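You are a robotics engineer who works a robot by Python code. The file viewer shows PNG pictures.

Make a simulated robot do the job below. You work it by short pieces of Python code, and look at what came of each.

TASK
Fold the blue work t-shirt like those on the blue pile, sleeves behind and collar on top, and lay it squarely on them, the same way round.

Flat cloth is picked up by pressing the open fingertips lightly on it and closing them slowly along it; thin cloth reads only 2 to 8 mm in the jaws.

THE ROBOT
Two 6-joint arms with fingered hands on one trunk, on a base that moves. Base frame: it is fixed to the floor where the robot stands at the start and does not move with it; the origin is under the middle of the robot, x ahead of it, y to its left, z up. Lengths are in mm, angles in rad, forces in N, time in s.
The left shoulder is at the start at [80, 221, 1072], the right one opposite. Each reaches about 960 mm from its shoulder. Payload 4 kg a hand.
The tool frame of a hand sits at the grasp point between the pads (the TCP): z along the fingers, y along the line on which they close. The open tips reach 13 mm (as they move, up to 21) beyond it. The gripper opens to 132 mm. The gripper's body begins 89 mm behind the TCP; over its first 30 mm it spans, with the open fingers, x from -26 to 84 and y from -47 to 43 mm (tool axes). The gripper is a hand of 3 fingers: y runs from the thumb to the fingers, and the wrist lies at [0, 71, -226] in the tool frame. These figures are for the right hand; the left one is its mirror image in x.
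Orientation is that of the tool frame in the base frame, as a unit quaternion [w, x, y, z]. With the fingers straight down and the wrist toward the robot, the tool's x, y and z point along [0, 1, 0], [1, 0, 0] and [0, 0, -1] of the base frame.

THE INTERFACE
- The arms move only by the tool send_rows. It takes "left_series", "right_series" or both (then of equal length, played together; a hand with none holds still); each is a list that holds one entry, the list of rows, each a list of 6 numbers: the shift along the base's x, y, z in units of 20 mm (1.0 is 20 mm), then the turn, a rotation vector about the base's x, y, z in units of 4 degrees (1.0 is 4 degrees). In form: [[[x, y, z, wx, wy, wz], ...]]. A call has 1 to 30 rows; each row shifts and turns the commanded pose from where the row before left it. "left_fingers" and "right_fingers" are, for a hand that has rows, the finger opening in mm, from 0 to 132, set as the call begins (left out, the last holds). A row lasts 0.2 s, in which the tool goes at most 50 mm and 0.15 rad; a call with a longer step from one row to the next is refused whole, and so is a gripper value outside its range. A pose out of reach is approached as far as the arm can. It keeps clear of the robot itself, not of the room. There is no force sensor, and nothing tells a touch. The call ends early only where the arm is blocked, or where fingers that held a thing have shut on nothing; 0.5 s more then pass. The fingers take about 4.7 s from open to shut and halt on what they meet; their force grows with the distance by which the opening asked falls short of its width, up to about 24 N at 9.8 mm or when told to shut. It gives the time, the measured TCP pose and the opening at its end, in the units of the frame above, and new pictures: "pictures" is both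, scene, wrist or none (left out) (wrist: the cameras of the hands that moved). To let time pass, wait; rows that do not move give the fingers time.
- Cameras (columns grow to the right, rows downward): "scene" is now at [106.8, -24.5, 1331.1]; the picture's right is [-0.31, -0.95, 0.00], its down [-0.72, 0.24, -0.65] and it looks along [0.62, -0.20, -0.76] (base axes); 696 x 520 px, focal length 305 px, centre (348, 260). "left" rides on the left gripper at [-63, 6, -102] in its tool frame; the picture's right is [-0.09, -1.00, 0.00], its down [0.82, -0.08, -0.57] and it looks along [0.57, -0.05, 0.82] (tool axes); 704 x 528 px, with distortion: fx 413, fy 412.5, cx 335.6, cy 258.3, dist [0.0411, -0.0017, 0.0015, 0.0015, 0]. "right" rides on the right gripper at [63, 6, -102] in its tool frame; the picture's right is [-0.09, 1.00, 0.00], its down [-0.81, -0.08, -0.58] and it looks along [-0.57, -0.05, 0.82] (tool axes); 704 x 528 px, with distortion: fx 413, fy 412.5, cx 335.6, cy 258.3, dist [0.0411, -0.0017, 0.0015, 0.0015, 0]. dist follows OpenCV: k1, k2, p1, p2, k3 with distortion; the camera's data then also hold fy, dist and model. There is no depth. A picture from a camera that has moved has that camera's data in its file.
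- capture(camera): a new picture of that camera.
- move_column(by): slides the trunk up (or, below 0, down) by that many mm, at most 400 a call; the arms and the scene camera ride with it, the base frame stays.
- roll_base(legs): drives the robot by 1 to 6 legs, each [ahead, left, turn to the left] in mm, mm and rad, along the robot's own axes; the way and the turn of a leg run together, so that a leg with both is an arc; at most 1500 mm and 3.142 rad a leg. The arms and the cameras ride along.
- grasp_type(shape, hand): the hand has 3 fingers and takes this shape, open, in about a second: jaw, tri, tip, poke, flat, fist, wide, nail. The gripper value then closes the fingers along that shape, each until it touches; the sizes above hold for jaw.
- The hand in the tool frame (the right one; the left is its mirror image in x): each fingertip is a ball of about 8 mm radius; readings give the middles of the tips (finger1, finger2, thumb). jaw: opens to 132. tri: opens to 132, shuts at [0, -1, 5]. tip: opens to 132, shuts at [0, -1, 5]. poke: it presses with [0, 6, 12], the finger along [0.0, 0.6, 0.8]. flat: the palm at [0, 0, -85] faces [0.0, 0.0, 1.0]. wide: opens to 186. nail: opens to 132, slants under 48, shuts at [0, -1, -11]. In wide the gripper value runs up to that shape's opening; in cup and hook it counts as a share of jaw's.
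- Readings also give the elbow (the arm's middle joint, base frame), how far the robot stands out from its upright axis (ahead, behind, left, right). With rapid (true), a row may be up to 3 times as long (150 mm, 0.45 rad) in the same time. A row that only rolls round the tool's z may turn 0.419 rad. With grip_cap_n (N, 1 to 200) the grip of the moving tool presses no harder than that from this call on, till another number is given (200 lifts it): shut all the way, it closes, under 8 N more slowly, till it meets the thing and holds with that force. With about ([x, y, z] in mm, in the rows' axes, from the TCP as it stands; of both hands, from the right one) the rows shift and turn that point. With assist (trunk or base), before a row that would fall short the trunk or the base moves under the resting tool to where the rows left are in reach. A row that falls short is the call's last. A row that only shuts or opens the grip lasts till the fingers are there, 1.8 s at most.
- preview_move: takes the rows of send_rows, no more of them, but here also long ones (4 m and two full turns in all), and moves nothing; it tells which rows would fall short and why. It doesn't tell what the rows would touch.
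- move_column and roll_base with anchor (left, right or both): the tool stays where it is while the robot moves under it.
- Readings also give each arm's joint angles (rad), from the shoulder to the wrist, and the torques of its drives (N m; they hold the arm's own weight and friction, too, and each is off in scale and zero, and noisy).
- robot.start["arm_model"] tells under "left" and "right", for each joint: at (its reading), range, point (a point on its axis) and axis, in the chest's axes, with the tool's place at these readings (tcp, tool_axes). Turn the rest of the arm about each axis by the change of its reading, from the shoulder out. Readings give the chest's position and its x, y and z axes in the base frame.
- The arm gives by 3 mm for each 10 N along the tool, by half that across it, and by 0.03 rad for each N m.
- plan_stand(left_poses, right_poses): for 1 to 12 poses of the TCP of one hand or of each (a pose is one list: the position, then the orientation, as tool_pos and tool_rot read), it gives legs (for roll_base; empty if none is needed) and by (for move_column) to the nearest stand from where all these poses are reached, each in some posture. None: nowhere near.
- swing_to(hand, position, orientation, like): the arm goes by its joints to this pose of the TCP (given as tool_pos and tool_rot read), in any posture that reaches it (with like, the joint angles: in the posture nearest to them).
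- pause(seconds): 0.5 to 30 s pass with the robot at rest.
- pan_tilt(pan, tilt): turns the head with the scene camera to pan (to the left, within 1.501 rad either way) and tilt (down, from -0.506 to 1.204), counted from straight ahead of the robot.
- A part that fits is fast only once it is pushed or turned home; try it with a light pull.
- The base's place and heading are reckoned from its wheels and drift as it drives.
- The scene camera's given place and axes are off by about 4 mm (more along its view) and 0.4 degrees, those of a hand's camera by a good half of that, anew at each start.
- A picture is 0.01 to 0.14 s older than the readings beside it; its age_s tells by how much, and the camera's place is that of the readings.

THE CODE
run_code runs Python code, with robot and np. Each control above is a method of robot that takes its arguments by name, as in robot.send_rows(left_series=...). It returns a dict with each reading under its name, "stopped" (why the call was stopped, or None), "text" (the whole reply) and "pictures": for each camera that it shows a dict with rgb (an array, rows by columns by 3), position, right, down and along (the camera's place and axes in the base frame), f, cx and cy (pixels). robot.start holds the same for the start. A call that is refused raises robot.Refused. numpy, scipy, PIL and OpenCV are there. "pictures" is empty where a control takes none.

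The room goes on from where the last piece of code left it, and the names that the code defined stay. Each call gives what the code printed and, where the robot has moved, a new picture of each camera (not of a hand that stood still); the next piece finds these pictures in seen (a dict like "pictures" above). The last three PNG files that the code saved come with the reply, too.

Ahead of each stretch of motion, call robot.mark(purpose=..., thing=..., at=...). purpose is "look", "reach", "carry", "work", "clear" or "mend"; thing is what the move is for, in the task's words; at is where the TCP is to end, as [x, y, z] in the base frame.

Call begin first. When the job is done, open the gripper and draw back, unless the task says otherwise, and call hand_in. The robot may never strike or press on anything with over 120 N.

Request:
begin()

```text
The code runs in /workdir/runs/start0.
time: 0.0
left_tool_pos: [282.6, 428.8, 542.9]
left_tool_rot: [-0.003, 0.685, 0.685, 0.249]
left_grip_width: 131.9
left_shape: jaw
left_fingertips: [[-12.0, 74.1, 4.4], [11.9, 74.7, 4.8], [0.4, -75.2, 3.5]]
left_joint angles: [0.581, -0.4, 0.0, 2.236, -0.492, -1.929, -0.611]
left_joint torques: [-0.69, 1.99, 0.86, 8.04, -0.31, 0.14, -0.06]
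left_elbow: [-13.0, 160.0, 711.9]
right_tool_pos: [259.2, -220.2, 1129.1]
right_tool_rot: [-0.001, 0.707, 0.707, -0.001]
right_grip_width: 131.9
right_shape: jaw
right_fingertips: [[12.6, 74.1, 4.8], [-12.1, 74.4, 5.4], [-0.4, -74.2, 4.1]]
right_joint angles: [-0.002, 1.372, 0.0, 2.258, -0.002, 1.955, 0.002]
right_joint torques: [-0.79, 16.68, -1.32, -4.25, -0.13, -0.46, 0.16]
right_elbow: [455.0, -220.0, 1036.0]
trunk travel left (down, up): [-325.0, 515.0]
robot x, y, heading: [1.0, -3.2, -0.005]
stands out: [520.0, 290.0, 450.0, 290.0]
chest position: [1.9, 0.1, 1072.1]
chest axes: [[1.0, 0.0, -0.0018], [0.0, 1.0, -0.0001], [0.0018, 0.0001, 1.0]]
head pan, tilt: [-0.321, 0.862]
at 0 s; pictures: scene, right, left
```

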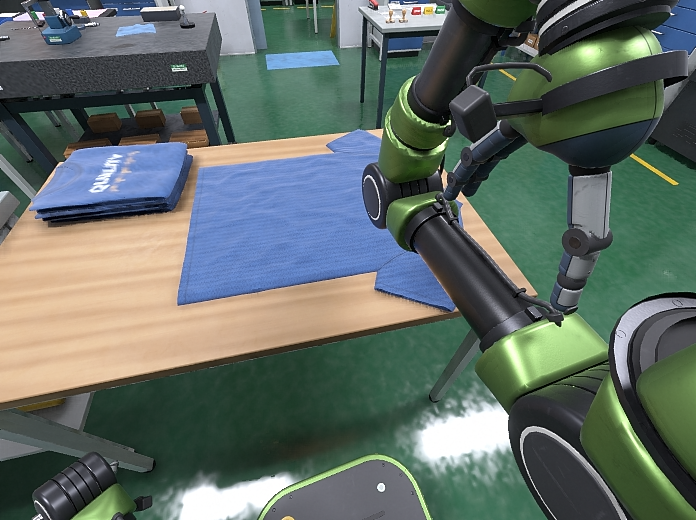

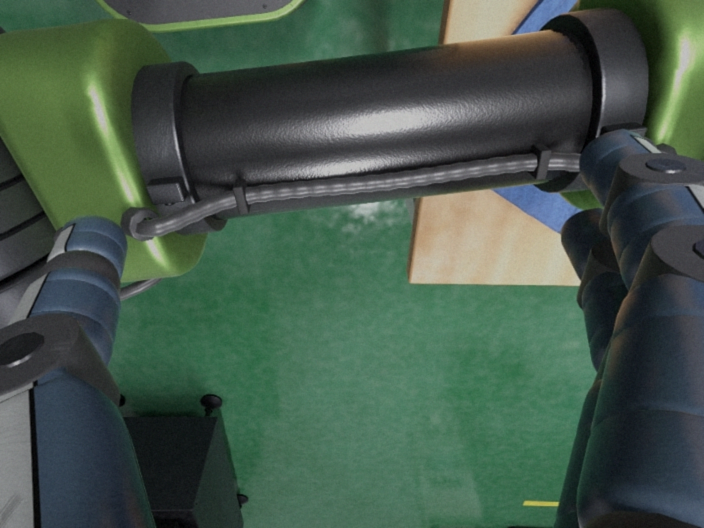

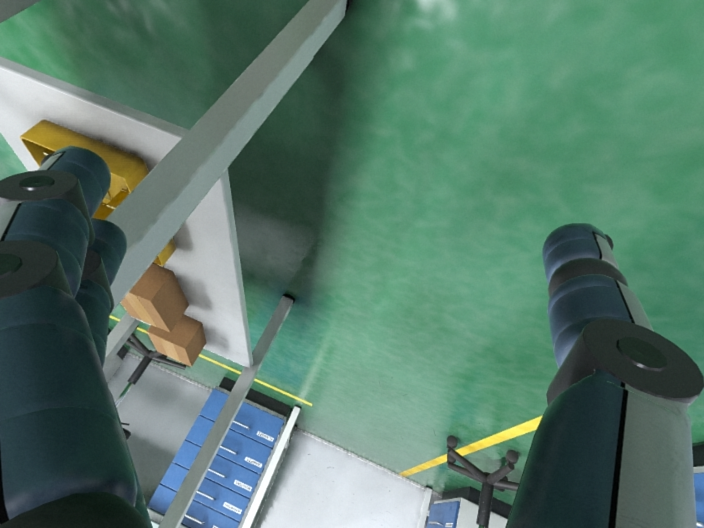

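```python
import numpy as np, cv2, json
from PIL import Image
S=robot.start
print(S.keys())
print(S['arm_model'])
for k,v in S['pictures'].items():
    print(k,{a:(b if a!='rgb' else b.shape) for a,b in v.items()})
im=S['pictures']['scene']['rgb']
Image.fromarray(im[120:240,10:220]).resize((1260,720),Image.BICUBIC).save('pile.png')
Image.fromarray(im[110:340,150:560]).resize((1230,690),Image.BICUBIC).save('shirt.png')
```

```text
dict_keys(['stopped', 'text', 'time', 'left_tool_pos', 'left_tool_rot', 'left_grip_width', 'left_shape', 'left_fingertips', 'left_joint angles', 'left_joint torques', 'left_elbow', 'right_tool_pos', 'right_tool_rot', 'right_grip_width', 'right_shape', 'right_fingertips', 'right_joint angles', 'right_joint torques', 'right_elbow', 'trunk travel left (down, up)', 'robot x, y, heading', 'stands out', 'chest position', 'chest axes', 'head pan, tilt', 'pictures', 'arm_model'])
{'left': {'at': [0.58102, -0.39916, 0.0, 2.23542, -0.49253, -1.92772, -0.61034], 'range': [[-1.8675, 1.8675], [-1.15192, 2.16421], [0.0, 0.0], [0.03491, 2.56563], [-2.86234, 2.86234], [-2.00713, 2.00713], [-3.00197, 3.00197]], 'point': [[77.9, 220.7, 103.9], [78.1, 220.8, 0.3], [41.7, 196.8, -103.4], [-13.8, 160.0, -360.1], [82.8, 223.4, -367.9], [270.3, 346.6, -306.5], [246.3, 367.9, -368.7]], 'axis': [[-0.0018, -0.0001, 1.0], [0.5489, -0.8359, 0.0009], [0.0, 0.0, 0.0], [0.5489, -0.8359, 0.0009], [-0.8061, -0.5297, -0.2638], [0.5882, -0.6684, -0.4552], [0.3424, -0.3042, 0.889]], 'slides': [False, False, False, False, False, False, False], 'tcp': [280.7, 428.7, -528.0], 'tool_axes': [[-0.0621, 0.9367, 0.3445], [0.9382, -0.0629, 0.3402], [0.3404, 0.3443, -0.875]]}, 'right': {'at': [-0.00227, 1.37253, 0.0, 2.25811, -0.0014, 1.95425, 0.0014], 'range': [[-1.8675, 1.8675], [-1.15192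, 2.16421], [0.0, 0.0], [0.03491, 2.56563], [-2.86234, 2.86234], [-2.00713, 2.00713], [-3.00197, 3.00197]], 'point': [[77.9, -220.9, 103.9], [78.1, -220.9, 0.3], [188.4, -220.7, -21.7], [453.3, -220.1, -35.7], [435.2, -220.1, 78.7], [325.5, -220.4, 283.8], [280.6, -220.4, 230.1]], 'axis': [[0.0018, 0.0001, -1.0], [0.0022, -1.0, -0.0001], [0.0, 0.0, 0.0], [0.0022, -1.0, -0.0001], [-0.4714, -0.0011, 0.8819], [0.001, -1.0, -0.0007], [-0.6416, -0.0001, -0.767]], 'slides': [False, False, False, False, False, False, False], 'tcp': [255.2, -220.4, 58.1], 'tool_axes': [[0.0, 1.0, -0.0001], [1.0, 0.0, 0.0015], [0.0015, -0.0001, -1.0]]}}
scene {'position': array([ 106.8,  -24.5, 1331.1]), 'right': array([-3.149e-01, -9.491e-01,  6.000e-04]), 'down': array([-0.7218,  0.239 , -0.6495]), 'along': array([ 0.6163, -0.205 , -0.7604]), 'f': 305.4, 'cx': 348.0, 'cy': 260.0, 'age_s': 0.016, 'rgb': (520, 696, 3)}
right {'position': array([ 265.2, -156.4, 1230.4]), 'right': array([ 0.9956, -0.0941, -0.0024]), 'down': array([-0.0757, -0.8155,  0.5738]), 'along': array([-0.056 , -0.5711, -0.819 ]), 'f': 413.0, 'cx': 335.6, 'cy': 258.3, 'fy': 412.5, 'dist': array([ 0.0411, -0.0017,  0.0015,  0.0015,  0.    ]), 'model': 'radial', 'age_s': 0.016, 'rgb': (528, 704, 3)}
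left {'position': array([257.8, 333.2, 612.2]), 'right': array([-0.9298, -0.022 , -0.3675]), 'down': array([-0.3139,  0.5687,  0.7603]), 'along': array([ 0.1922,  0.8223, -0.5356]), 'f': 413.0, 'cx': 335.6, 'cy': 258.3, 'fy': 412.5, 'dist': array([ 0.0411, -0.0017,  0.0015,  0.0015,  0.    ]), 'model': 'radial', 'age_s': 0.018, 'rgb': (528, 704, 3)}
at 0 s; pictures: pile.png, shirt.png
```

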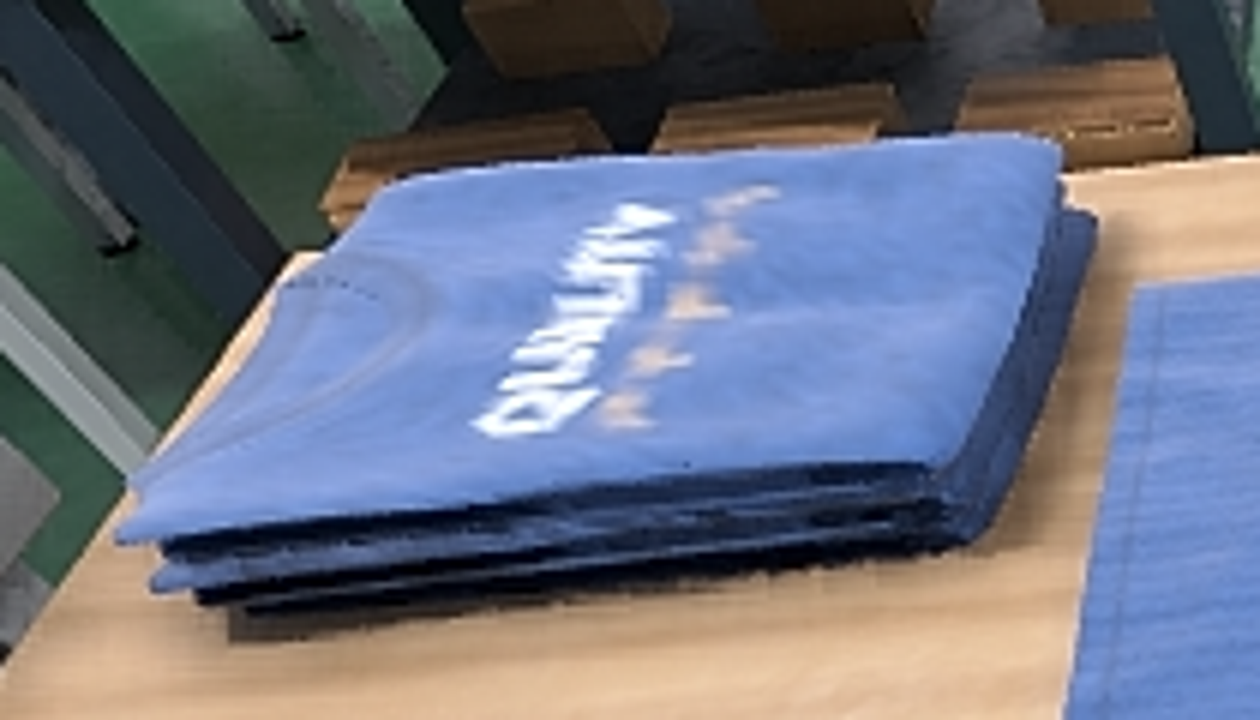

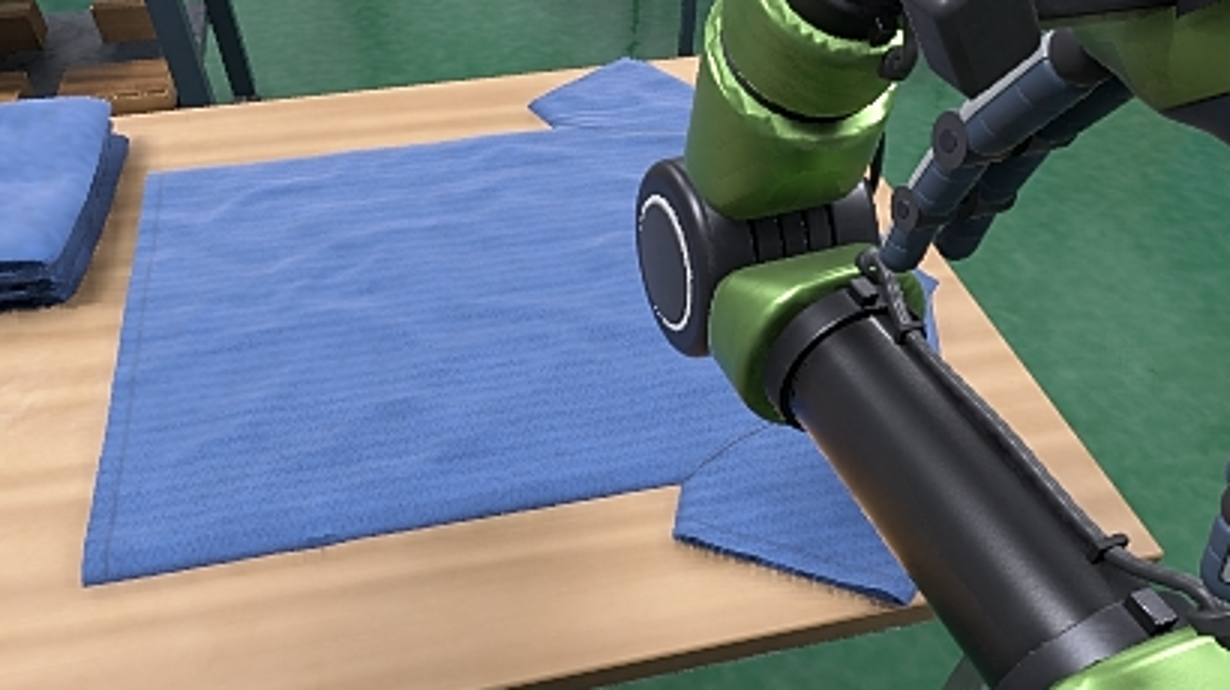

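```python
from scipy.spatial.transform import Rotation as Rot
def ray(c,u,v):
    if 'dist' in c:
        K=np.array([[c['f'],0,c['cx']],[0,c['fy'],c['cy']],[0,0,1]])
        x,y=cv2.undistortPoints(np.array([[[u,v]]],float),K,np.array(c['dist']))[0,0]
    else:
        x,y=(u-c['cx'])/c['f'],(v-c['cy'])/c['f']
    d=np.array(c['right'])*x+np.array(c['down'])*y+np.array(c['along'])
    return np.array(c['position'],float),d/np.linalg.norm(d)
def onz(c,u,v,z):
    o,d=ray(c,u,v); return o+d*(z-o[2])/d[2]
def tri(*obs):
    A=np.zeros((3,3));b=np.zeros(3);rs=[]
    for c,u,v in obs:
        o,d=ray(c,u,v);M=np.eye(3)-np.outer(d,d);A+=M;b+=M@o;rs.append((o,M))
    p=np.linalg.solve(A,b)
    return p,[round(float(np.linalg.norm(M@(p-o))),1) for o,M in rs]
def proj(c,P):
    P=np.atleast_2d(np.array(P,float))-np.array(c['position'])
    X=P@np.array(c['right']);Y=P@np.array(c['down']);Z=P@np.array(c['along'])
    x,y=X/Z,Y/Z
    if 'dist' in c:
        k1,k2,p1,p2,k3=c['dist'];r2=x*x+y*y;f=1+k1*r2+k2*r2*r2
        x,y=x*f+2*p1*x*y+p2*(r2+2*x*x),y*f+p1*(r2+2*y*y)+2*p2*x*y
        return np.stack([c['f']*x+c['cx'],c['fy']*y+c['cy']],-1)
    return np.stack([c['f']*x+c['cx'],c['f']*y+c['cy']],-1)
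def crop(c,x0,y0,x1,y1,s,name):
    im=c['rgb'][y0:y1,x0:x1]
    im=cv2.resize(im,None,fx=s,fy=s,interpolation=cv2.INTER_CUBIC)
    step=10 if s>=5 else 20 if s>=3 else 50
    for u in range((x0//step+1)*step,x1,step):
        X=int((u-x0+.5)*s);cv2.line(im,(X,0),(X,8),(255,255,0),1);cv2.putText(im,str(u),(X-12,20),0,.38,(255,255,0),1)
    for v in range((y0//step+1)*step,y1,step):
        Y=int((v-y0+.5)*s);cv2.line(im,(0,Y),(8,Y),(255,255,0),1);cv2.putText(im,str(v),(10,Y+4),0,.38,(255,255,0),1)
    Image.fromarray(im).save(name)
c0=S['pictures']['scene'];r0=S['pictures']['right']
crop(c0,430,255,560,335,8,'a.png');crop(r0,390,170,600,300,5,'b.png')
print(tri((c0,537,294),(r0,410,283)))
```

```text
(array([ 331.78070353, -523.96631293,  782.86959595]), [3.8, 3.8])
at 0 s; pictures: a.png, b.png
```

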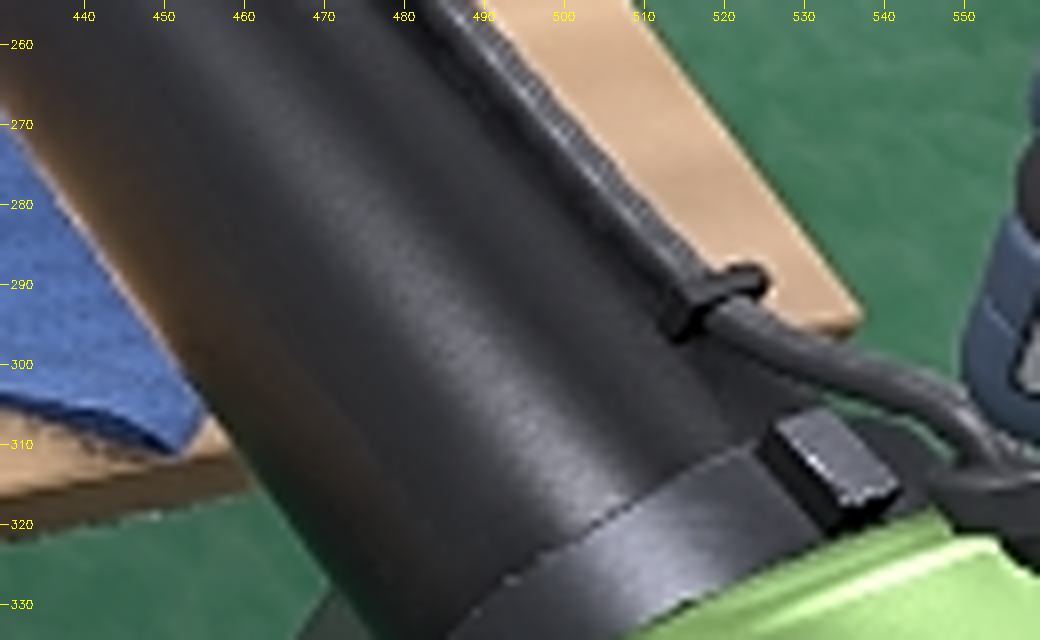

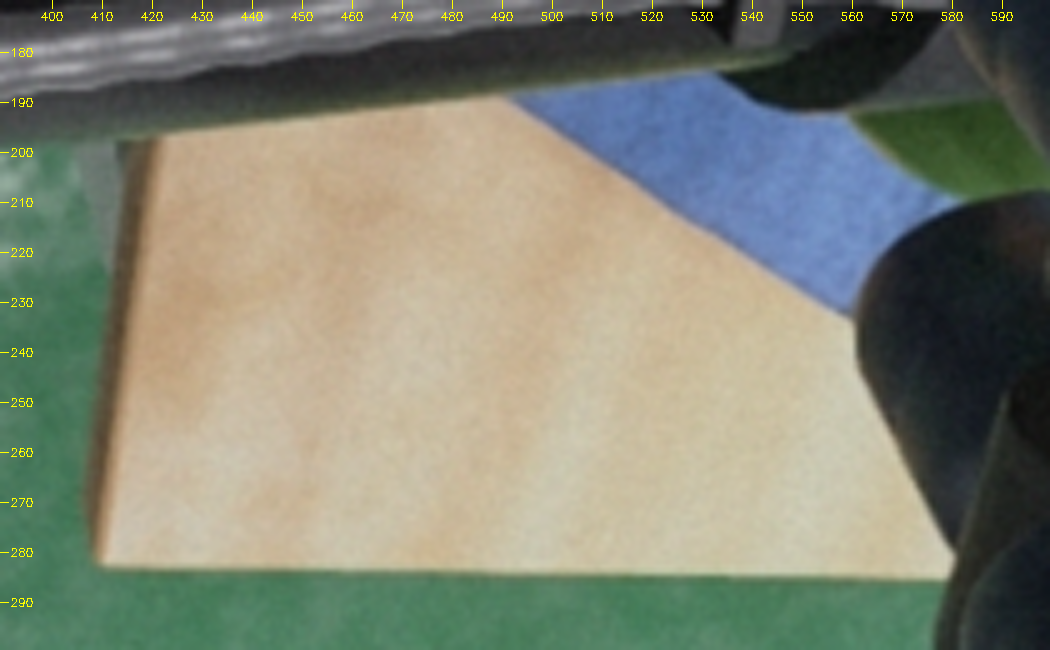

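```python
for z in (740,780):
    print(z)
    for n,(u,v) in dict(tabNR=(537,294),tabN1=(0,404),tabN2=(440,315),tabF1=(195,147),tabF2=(381,129),tabFL=(59,162),tabL=(0,246),hemN=(177.5,304.5),hemF=(199,167.5),pitN=(376.5,271),cuffN1=(374.5,289),cuffN2=(451,311),pitF=(334,152),cuffF1=(326,145),cuffF2=(359,129),neck=(462,203),pileNRb=(172,211),pileFRb=(193,157),pileNLb=(48,224)).items():
        print('  ',n,onz(c0,u,v,z).round())
    print(onz(r0,410,283,z),onz(r0,579,286,z),onz(r0,422,197,z),onz(r0,447,5,z))
```

```text
740
   tabNR [ 349. -568.  740.]
   tabN1 [458. 523. 740.]
   tabN2 [ 371. -326.  740.]
   tabF1 [1289.  182.  740.]
   tabF2 [1201. -528.  740.]
   tabFL [1333.  635.  740.]
   tabL [922. 675. 740.]
   hemN [581. 224. 740.]
   hemF [1143.  170.  740.]
   pitN [ 530. -239.  740.]
   cuffN1 [ 481. -215.  740.]
   cuffN2 [ 372. -355.  740.]
   pitF [1094. -298.  740.]
   cuffF1 [1150. -284.  740.]
   cuffF2 [1229. -444.  740.]
   neck [ 693. -583.  740.]
   pileNRb [929. 249. 740.]
   pileFRb [1219.  189.  740.]
   pileNLb [980. 579. 740.]
[ 339.14204555 -554.05841878  740.        ] [ 588.60625807 -581.89994105  740.        ] [ 353.46549547 -411.09089703  740.        ] [ 371.68057831 -199.64583006  740.        ]
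780
   tabNR [ 333. -532.  780.]
   tabN1 [435. 486. 780.]
   tabN2 [ 353. -306.  780.]
   tabF1 [1209.  168.  780.]
   tabF2 [1127. -494.  780.]
   tabFL [1250.  590.  780.]
   tabL [867. 628. 780.]
   hemN [549. 207. 780.]
   hemF [1073.  157.  780.]
   pitN [ 501. -225.  780.]
   cuffN1 [ 456. -202.  780.]
   cuffN2 [ 354. -332.  780.]
   pitF [1027. -280.  780.]
   cuffF1 [1080. -267.  780.]
   cuffF2 [1153. -415.  780.]
   neck [ 653. -545.  780.]
   pileNRb [874. 230. 780.]
   pileFRb [1144.  175.  780.]
   pileNLb [921. 538. 780.]
[ 333.11088359 -521.62298495  780.        ] [ 562.22728107 -547.1935837   780.        ] [ 346.26602602 -390.31676187  780.        ] [ 362.99537616 -196.11843773  780.        ]
at 0 s; pictures: none, as the robot has not moved
```

```python
from scipy.optimize import least_squares
AM=S['arm_model']
JI=[0,1,3,4,5,6]
def fk(side,q,full=False):
    m=AM[side];R=np.eye(3);t=np.zeros(3);pts=[]
    for k,i in enumerate(JI):
        a=np.array(m['axis'][i],float);a/=np.linalg.norm(a);p=np.array(m['point'][i])
        pts.append(R@p+t)
        r=Rot.from_rotvec(a*(q[k]-m['at'][i])).as_matrix()
        t=t+R@(p-r@p);R=R@r
    T=np.array(m['tool_axes']).T
    u,_,vt=np.linalg.svd(T);T=u@vt
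    P=R@np.array(m['tcp'])+t
    return (P,R@T,pts) if full else (P,R@T)
def lim(side):
    r=np.array([AM[side]['range'][i] for i in JI]);return r[:,0],r[:,1]
def ik(side,P,R,q0):
    lo,hi=lim(side)
    def f(q):
        p,r=fk(side,q);return np.r_[(p-P),300*Rot.from_matrix(r@R.T).as_rotvec()]
    s=least_squares(f,np.clip(q0,lo+1e-3,hi-1e-3),bounds=(lo,hi),max_nfev=60)
    return s.x,np.linalg.norm(s.fun)
def q2R(q): return Rot.from_quat([q[1],q[2],q[3],q[0]]).as_matrix()
def R2q(R):
    x,y,z,w=Rot.from_matrix(R).as_quat();return [w,x,y,z]
print(fk('left',[AM['left']['at'][i] for i in JI]),q2R(S['left_tool_rot']))
# hand orientation: yaw = direction (deg, base) of the thumb->fingers line; lean = tip leaning toward direction ldir
def ori(yaw,lean=0,ldir=0):
    y=np.array([np.cos(np.radians(yaw)),np.sin(np.radians(yaw)),0]);z=np.array([0,0,-1.]);R=np.stack([np.cross(y,z),y,z],1)
    d=np.array([np.cos(np.radians(ldir)),np.sin(np.radians(ldir)),0])
    return Rot.from_rotvec(np.cross(z,d)*np.radians(lean)).as_matrix()@R
qR0=[0,.5,1.2,.7,-1.4,1.5]
for dz in (250,350,450):
  for yaw,lean in ((-90,0),(-90,20),(-90,35),(-90,50),(-135,0),(-135,20),(-160,0),(-160,15)):
    best=None
    for d in range(600,960,20):
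        q,e=ik('right',np.array([78+d,-280,-dz]),ori(yaw,lean),qR0)
        if e<1 and q[2]>0.2: best=(d,q.round(2))
    print(dz,yaw,lean,best)
for n,(u,v) in dict(footL=(153,466),footR=(433,399)).items(): print(n,onz(c0,u,v,0))
for z in (200,300): print([onz(c0,u,v,z).round() for u,v in ((265,508),(290,485),(380,456),(410,470))])
```

```text
(array([ 280.7,  428.7, -528. ]), array([[-0.06209831,  0.93823658,  0.34037614],
       [ 0.93673916, -0.0629168 ,  0.34432721],
       [ 0.34447576,  0.3402258 , -0.87497592]])) [[-0.0619635   0.93951182  0.33686504]
 [ 0.9365252  -0.0619635   0.34508126]
 [ 0.34508126  0.33686504 -0.87603702]]
250 -90 0 (700, array([ 0.18,  1.28,  0.52,  0.72, -1.87,  1.59]))
250 -90 20 (780, array([ 0.18,  1.3 ,  0.46,  0.75, -1.56,  1.33]))
250 -90 35 (820, array([ 0.19,  1.18,  0.63,  0.81, -1.41,  1.19]))
250 -90 50 (860, array([ 0.19,  1.13,  0.61,  0.92, -1.19,  0.94]))
250 -135 0 (760, array([ 0.15,  1.36,  0.37,  0.56, -1.32,  2.18]))
250 -135 20 (820, array([ 0.16,  1.2 ,  0.61,  0.67, -1.1 ,  2.02]))
250 -160 0 (780, array([ 0.12,  1.36,  0.37,  0.33, -1.11,  2.62]))
250 -160 15 (820, array([ 0.12,  1.19,  0.65,  0.39, -0.97,  2.57]))
350 -90 0 (680, array([ 0.19,  1.08,  0.66,  0.71, -1.82,  1.53]))
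350 -90 20 (760, array([ 0.19,  1.09,  0.58,  0.75, -1.51,  1.27]))
350 -90 35 (820, array([ 0.19,  1.24,  0.21,  0.88, -1.17,  0.91]))
350 -90 50 (840, array([ 0.19,  1.01,  0.56,  0.98, -1.1 ,  0.79]))
350 -135 0 (740, array([ 0.16,  1.12,  0.57,  0.57, -1.28,  2.15]))
350 -135 20 (820, array([ 0.16,  1.25,  0.21,  0.84, -0.84,  1.73]))
350 -160 0 (760, array([ 0.12,  1.12,  0.57,  0.34, -1.07,  2.61]))
350 -160 15 (820, array([ 0.12,  1.17,  0.39,  0.49, -0.72,  2.41]))
450 -90 0 (660, array([ 0.19,  0.97,  0.58,  0.69, -1.68,  1.41]))
450 -90 20 (740, array([ 0.19,  1.02,  0.45,  0.77, -1.36,  1.12]))
450 -90 35 (780, array([ 0.2 ,  0.96,  0.48,  0.89, -1.18,  0.9 ]))
450 -90 50 (800, array([ 0.2 ,  0.85,  0.57,  1.06, -1.03,  0.64]))
450 -135 0 (720, array([ 0.16,  1.02,  0.47,  0.62, -1.13,  2.03]))
450 -135 20 (780, array([ 0.16,  0.95,  0.53,  0.84, -0.86,  1.73]))
450 -160 0 (740, array([ 0.12,  1.02,  0.47,  0.38, -0.89,  2.52]))
450 -160 15 (780, array([ 0.13,  0.93,  0.59,  0.53, -0.68,  2.37]))
footL [473.74020015 599.71960664   0.        ]
footR [ 359.10938434 -478.82665207    0.        ]
[array([208., 192., 200.]), array([239., 114., 200.]), array([ 222., -170.,  200.]), array([ 159., -243.,  200.])]
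[array([199., 173., 300.]), array([227., 101., 300.]), array([ 212., -157.,  300.]), array([ 155., -224.,  300.])]
at 0 s; pictures: none, as the robot has not moved
```

```python
robot.mark(purpose="look",thing="blue pile and table",at=[259,-220,1279])
r=robot.move_column(by=150)
c1=robot.capture(camera='scene')['pictures']['scene']
r1=robot.capture(camera='right')['pictures']['right']
r=robot.pan_tilt(pan=0.2,tilt=0.8)
c2=r['pictures']['scene']
print(r['text'])
Image.fromarray(c1['rgb']).save('c1.png')
```

```text
time: 3.8
left_tool_pos: [282.7, 428.9, 692.4]
left_tool_rot: [-0.003, 0.685, 0.685, 0.248]
left_grip_width: 131.9
left_shape: jaw
left_fingertips: [[-12.0, 74.1, 4.4], [11.9, 74.7, 4.8], [0.4, -75.2, 3.5]]
left_joint angles: [0.581, -0.4, 0.0, 2.234, -0.492, -1.927, -0.611]
left_joint torques: [-0.59, 2.2, 0.82, 8.14, -0.31, 0.12, -0.06]
left_elbow: [-13.0, 160.0, 862.0]
right_tool_pos: [259.6, -220.3, 1278.9]
right_tool_rot: [-0.001, 0.707, 0.707, -0.001]
right_grip_width: 131.9
right_shape: jaw
right_fingertips: [[12.6, 74.1, 4.8], [-12.1, 74.4, 5.4], [-0.4, -74.2, 4.1]]
right_joint angles: [-0.002, 1.37, 0.0, 2.258, -0.002, 1.955, 0.002]
right_joint torques: [-0.6, 16.5, -1.21, -3.78, -0.11, -0.43, 0.15]
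right_elbow: [455.0, -220.0, 1185.0]
trunk travel left (down, up): [-475.0, 365.0]
robot x, y, heading: [1.0, -3.2, -0.005]
stands out: [530.0, 290.0, 450.0, 290.0]
chest position: [2.2, 0.1, 1222.4]
chest axes: [[1.0, 0.0, -0.0018], [0.0, 1.0, -0.0001], [0.0018, 0.0001, 1.0]]
head pan, tilt: [0.201, 0.799]
at 4 s; pictures: scene, right, left, c1.png
```

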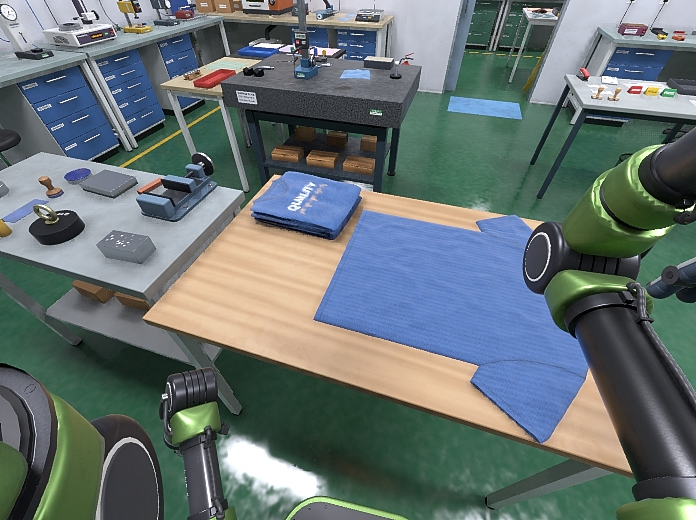

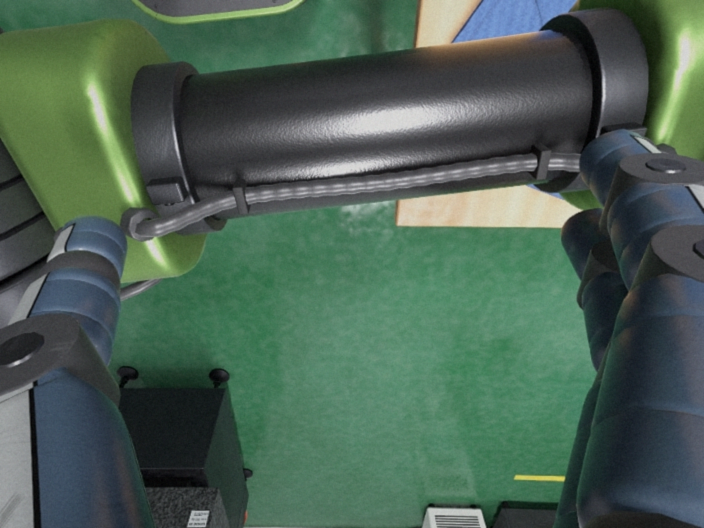

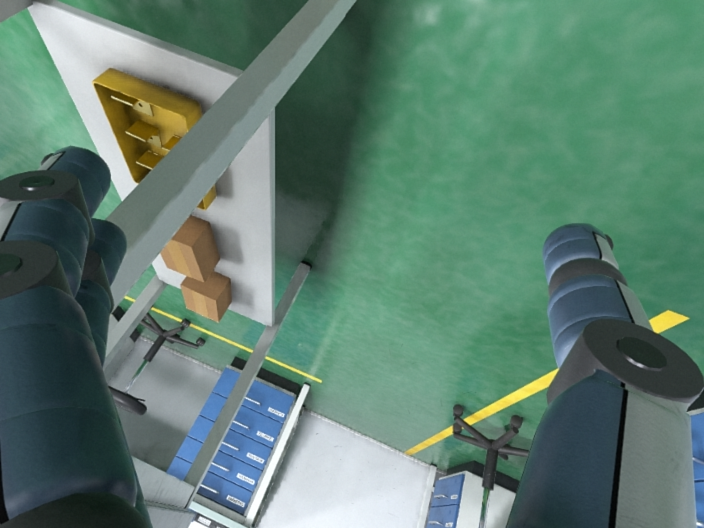

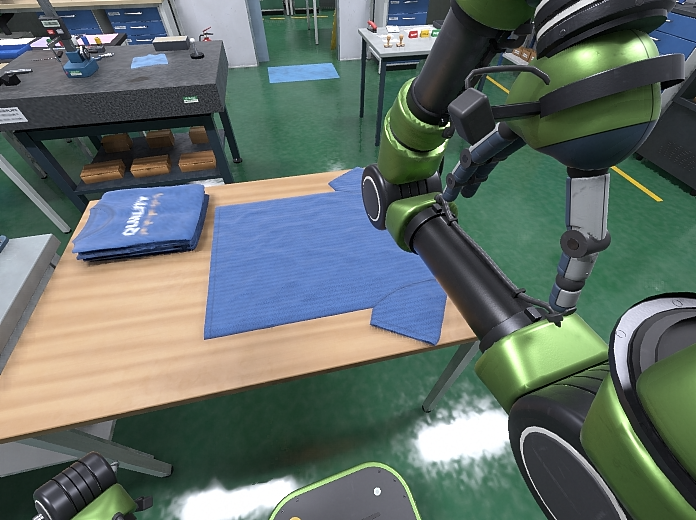

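```python
crop(c2,240,160,380,250,9,'a.png');crop(c1,60,170,230,275,8,'b.png');crop(c0,20,130,210,235,7,'c.png')
print(tri((c0,177.3,304.7),(c1,204.5,338.3),(c2,314.3,319.5)))
print(tri((c0,374.5,289.5),(c1,370.5,323.5),(c2,470.5,381.5)))
print(tri((c0,451.5,311.3),(c1,436.5,345),(c2,542,443.5)))
print(tri((c0,199,167.5),(c1,215,207),(c2,363.5,211)))
print(tri((r0,409.3,283),(r1,397.5,226)))
print(c1['position'],c2['position'],r1['position'])
```

```text
(array([519.91712794, 190.30927909, 818.75038091]), [2.1, 1.5, 2.3])
(array([ 449.93279317, -199.74801875,  788.1511027 ]), [1.0, 0.9, 1.7])
(array([ 345.62349914, -326.83459101,  795.00635765]), [2.3, 1.9, 2.8])
(array([981.88644373, 139.89438048, 832.83538249]), [0.9, 3.5, 2.8])
(array([ 330.65275366, -507.55650119,  797.03679961]), [1.0, 1.0])
[ 107.2  -24.5 1481.5] [ 112.5   16.5 1486.4] [ 265.7 -155.9 1379.3]
at 4 s; pictures: a.png, b.png, c.png
```

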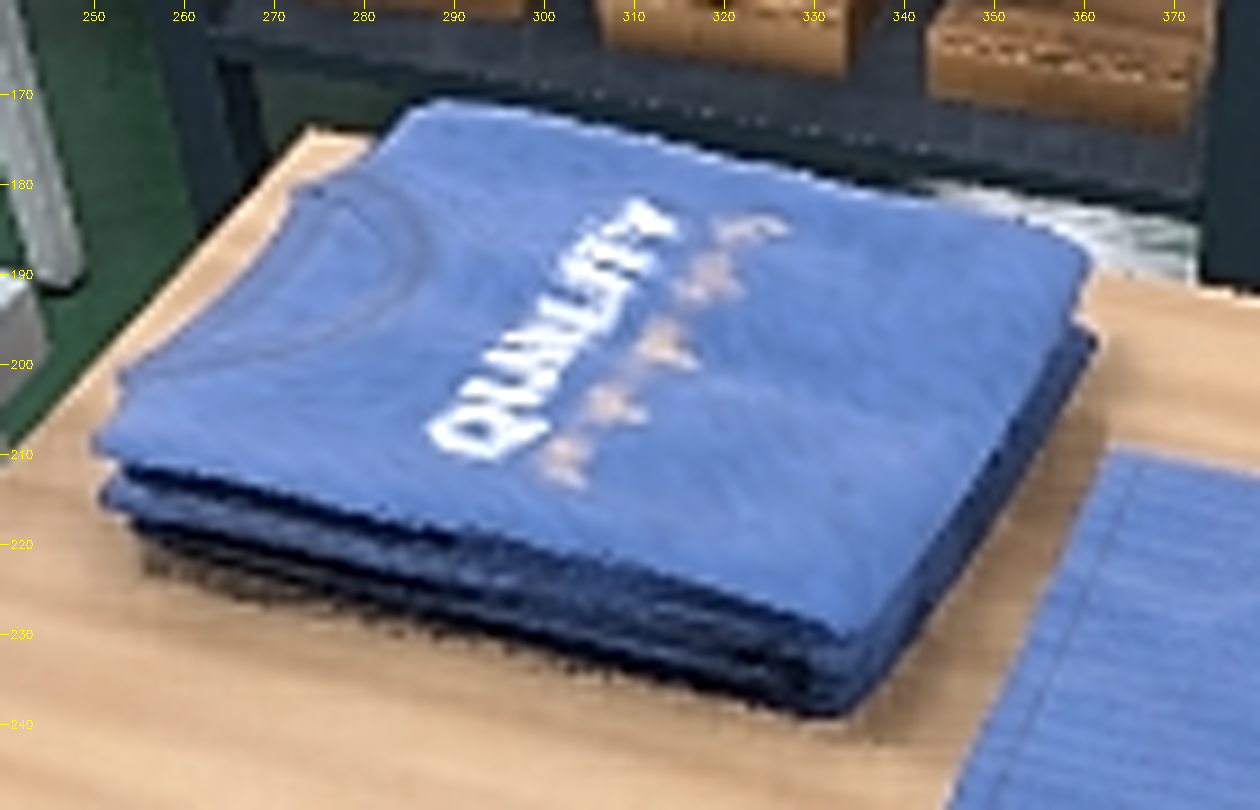

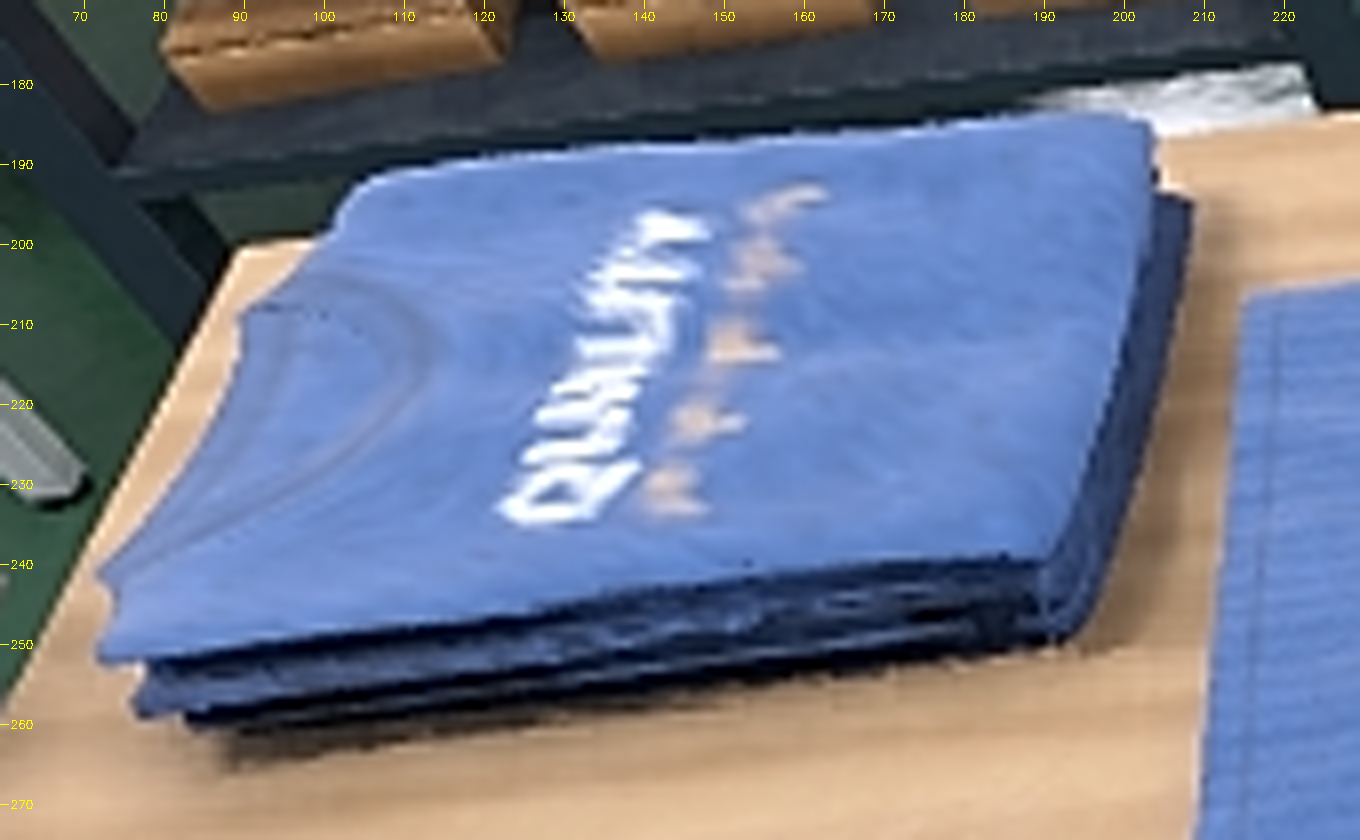

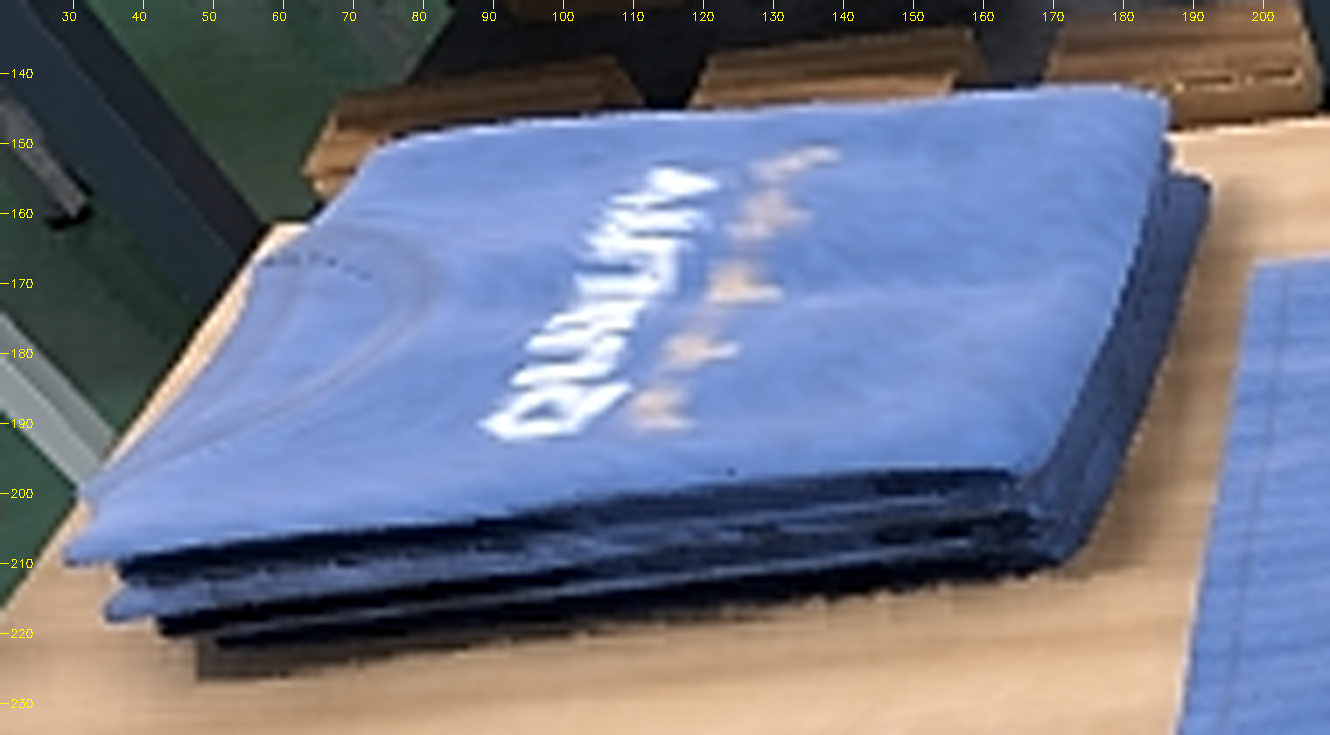

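```python
def ortho(c,z,x0,x1,y0,y1,s=1.0):
    xs=np.arange(x1,x0,-1/s);ys=np.arange(y1,y0,-1/s)
    X,Y=np.meshgrid(xs,ys,indexing='ij')
    uv=proj(c,np.stack([X.ravel(),Y.ravel(),np.full(X.size,z)],1)).astype(np.float32)
    return cv2.remap(c['rgb'],uv[:,0].reshape(X.shape),uv[:,1].reshape(X.shape),cv2.INTER_CUBIC)
def omap(c,z,x0,x1,y0,y1,s,name,g=50):
    im=ortho(c,z,x0,x1,y0,y1,s).copy()
    for x in range(int(np.ceil(x0/g))*g,x1,g):
        Y=int((x1-x)*s);cv2.putText(im,str(x),(2,Y+4),0,.4,(255,255,0),1)
        for y in range(int(np.ceil(y0/g))*g,y1,g):
            cv2.circle(im,(int((y1-y)*s),Y),1,(255,0,0),-1)
    for y in range(int(np.ceil(y0/g))*g,y1,g):
        cv2.putText(im,str(y),(int((y1-y)*s)-14,12),0,.4,(255,255,0),1)
    Image.fromarray(im).save(name)
def ncc(a,b):
    a=a.astype(float);b=b.astype(float)
    a=a-cv2.GaussianBlur(a,(0,0),8);b=b-cv2.GaussianBlur(b,(0,0),8)
    return (a*b).sum()/np.sqrt((a*a).sum()*(b*b).sum())
def sweep(ca,cb,box,zs):
    sc=[ncc(ortho(ca,z,*box,.7),ortho(cb,z,*box,.7)) for z in zs];i=int(np.argmax(sc));return zs[i],round(sc[i],2)
zs=np.arange(760,900,2)
for n,box in dict(hemN=(470,640,100,280),edgeN=(440,560,-150,100),cuff=(400,540,-260,-150),hemF=(950,1080,0,160),prt=(880,1030,280,420),tabedge=(380,470,0,400)).items():
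    print(n,sweep(c0,c1,box,zs),sweep(c0,c2,box,zs))
omap(c2,800,280,1280,-650,700,1,'a.png');omap(c1,800,280,1280,-650,700,1,'b.png')
```

```text
hemN (np.int64(808), np.float64(0.94)) (np.int64(804), np.float64(0.71))
edgeN (np.int64(806), np.float64(0.94)) (np.int64(798), np.float64(0.91))
cuff (np.int64(808), np.float64(0.89)) (np.int64(798), np.float64(0.91))
hemF (np.int64(810), np.float64(0.95)) (np.int64(812), np.float64(0.89))
prt (np.int64(860), np.float64(0.96)) (np.int64(862), np.float64(0.91))
tabedge (np.int64(802), np.float64(0.94)) (np.int64(786), np.float64(0.95))
at 4 s; pictures: a.png, b.png
```

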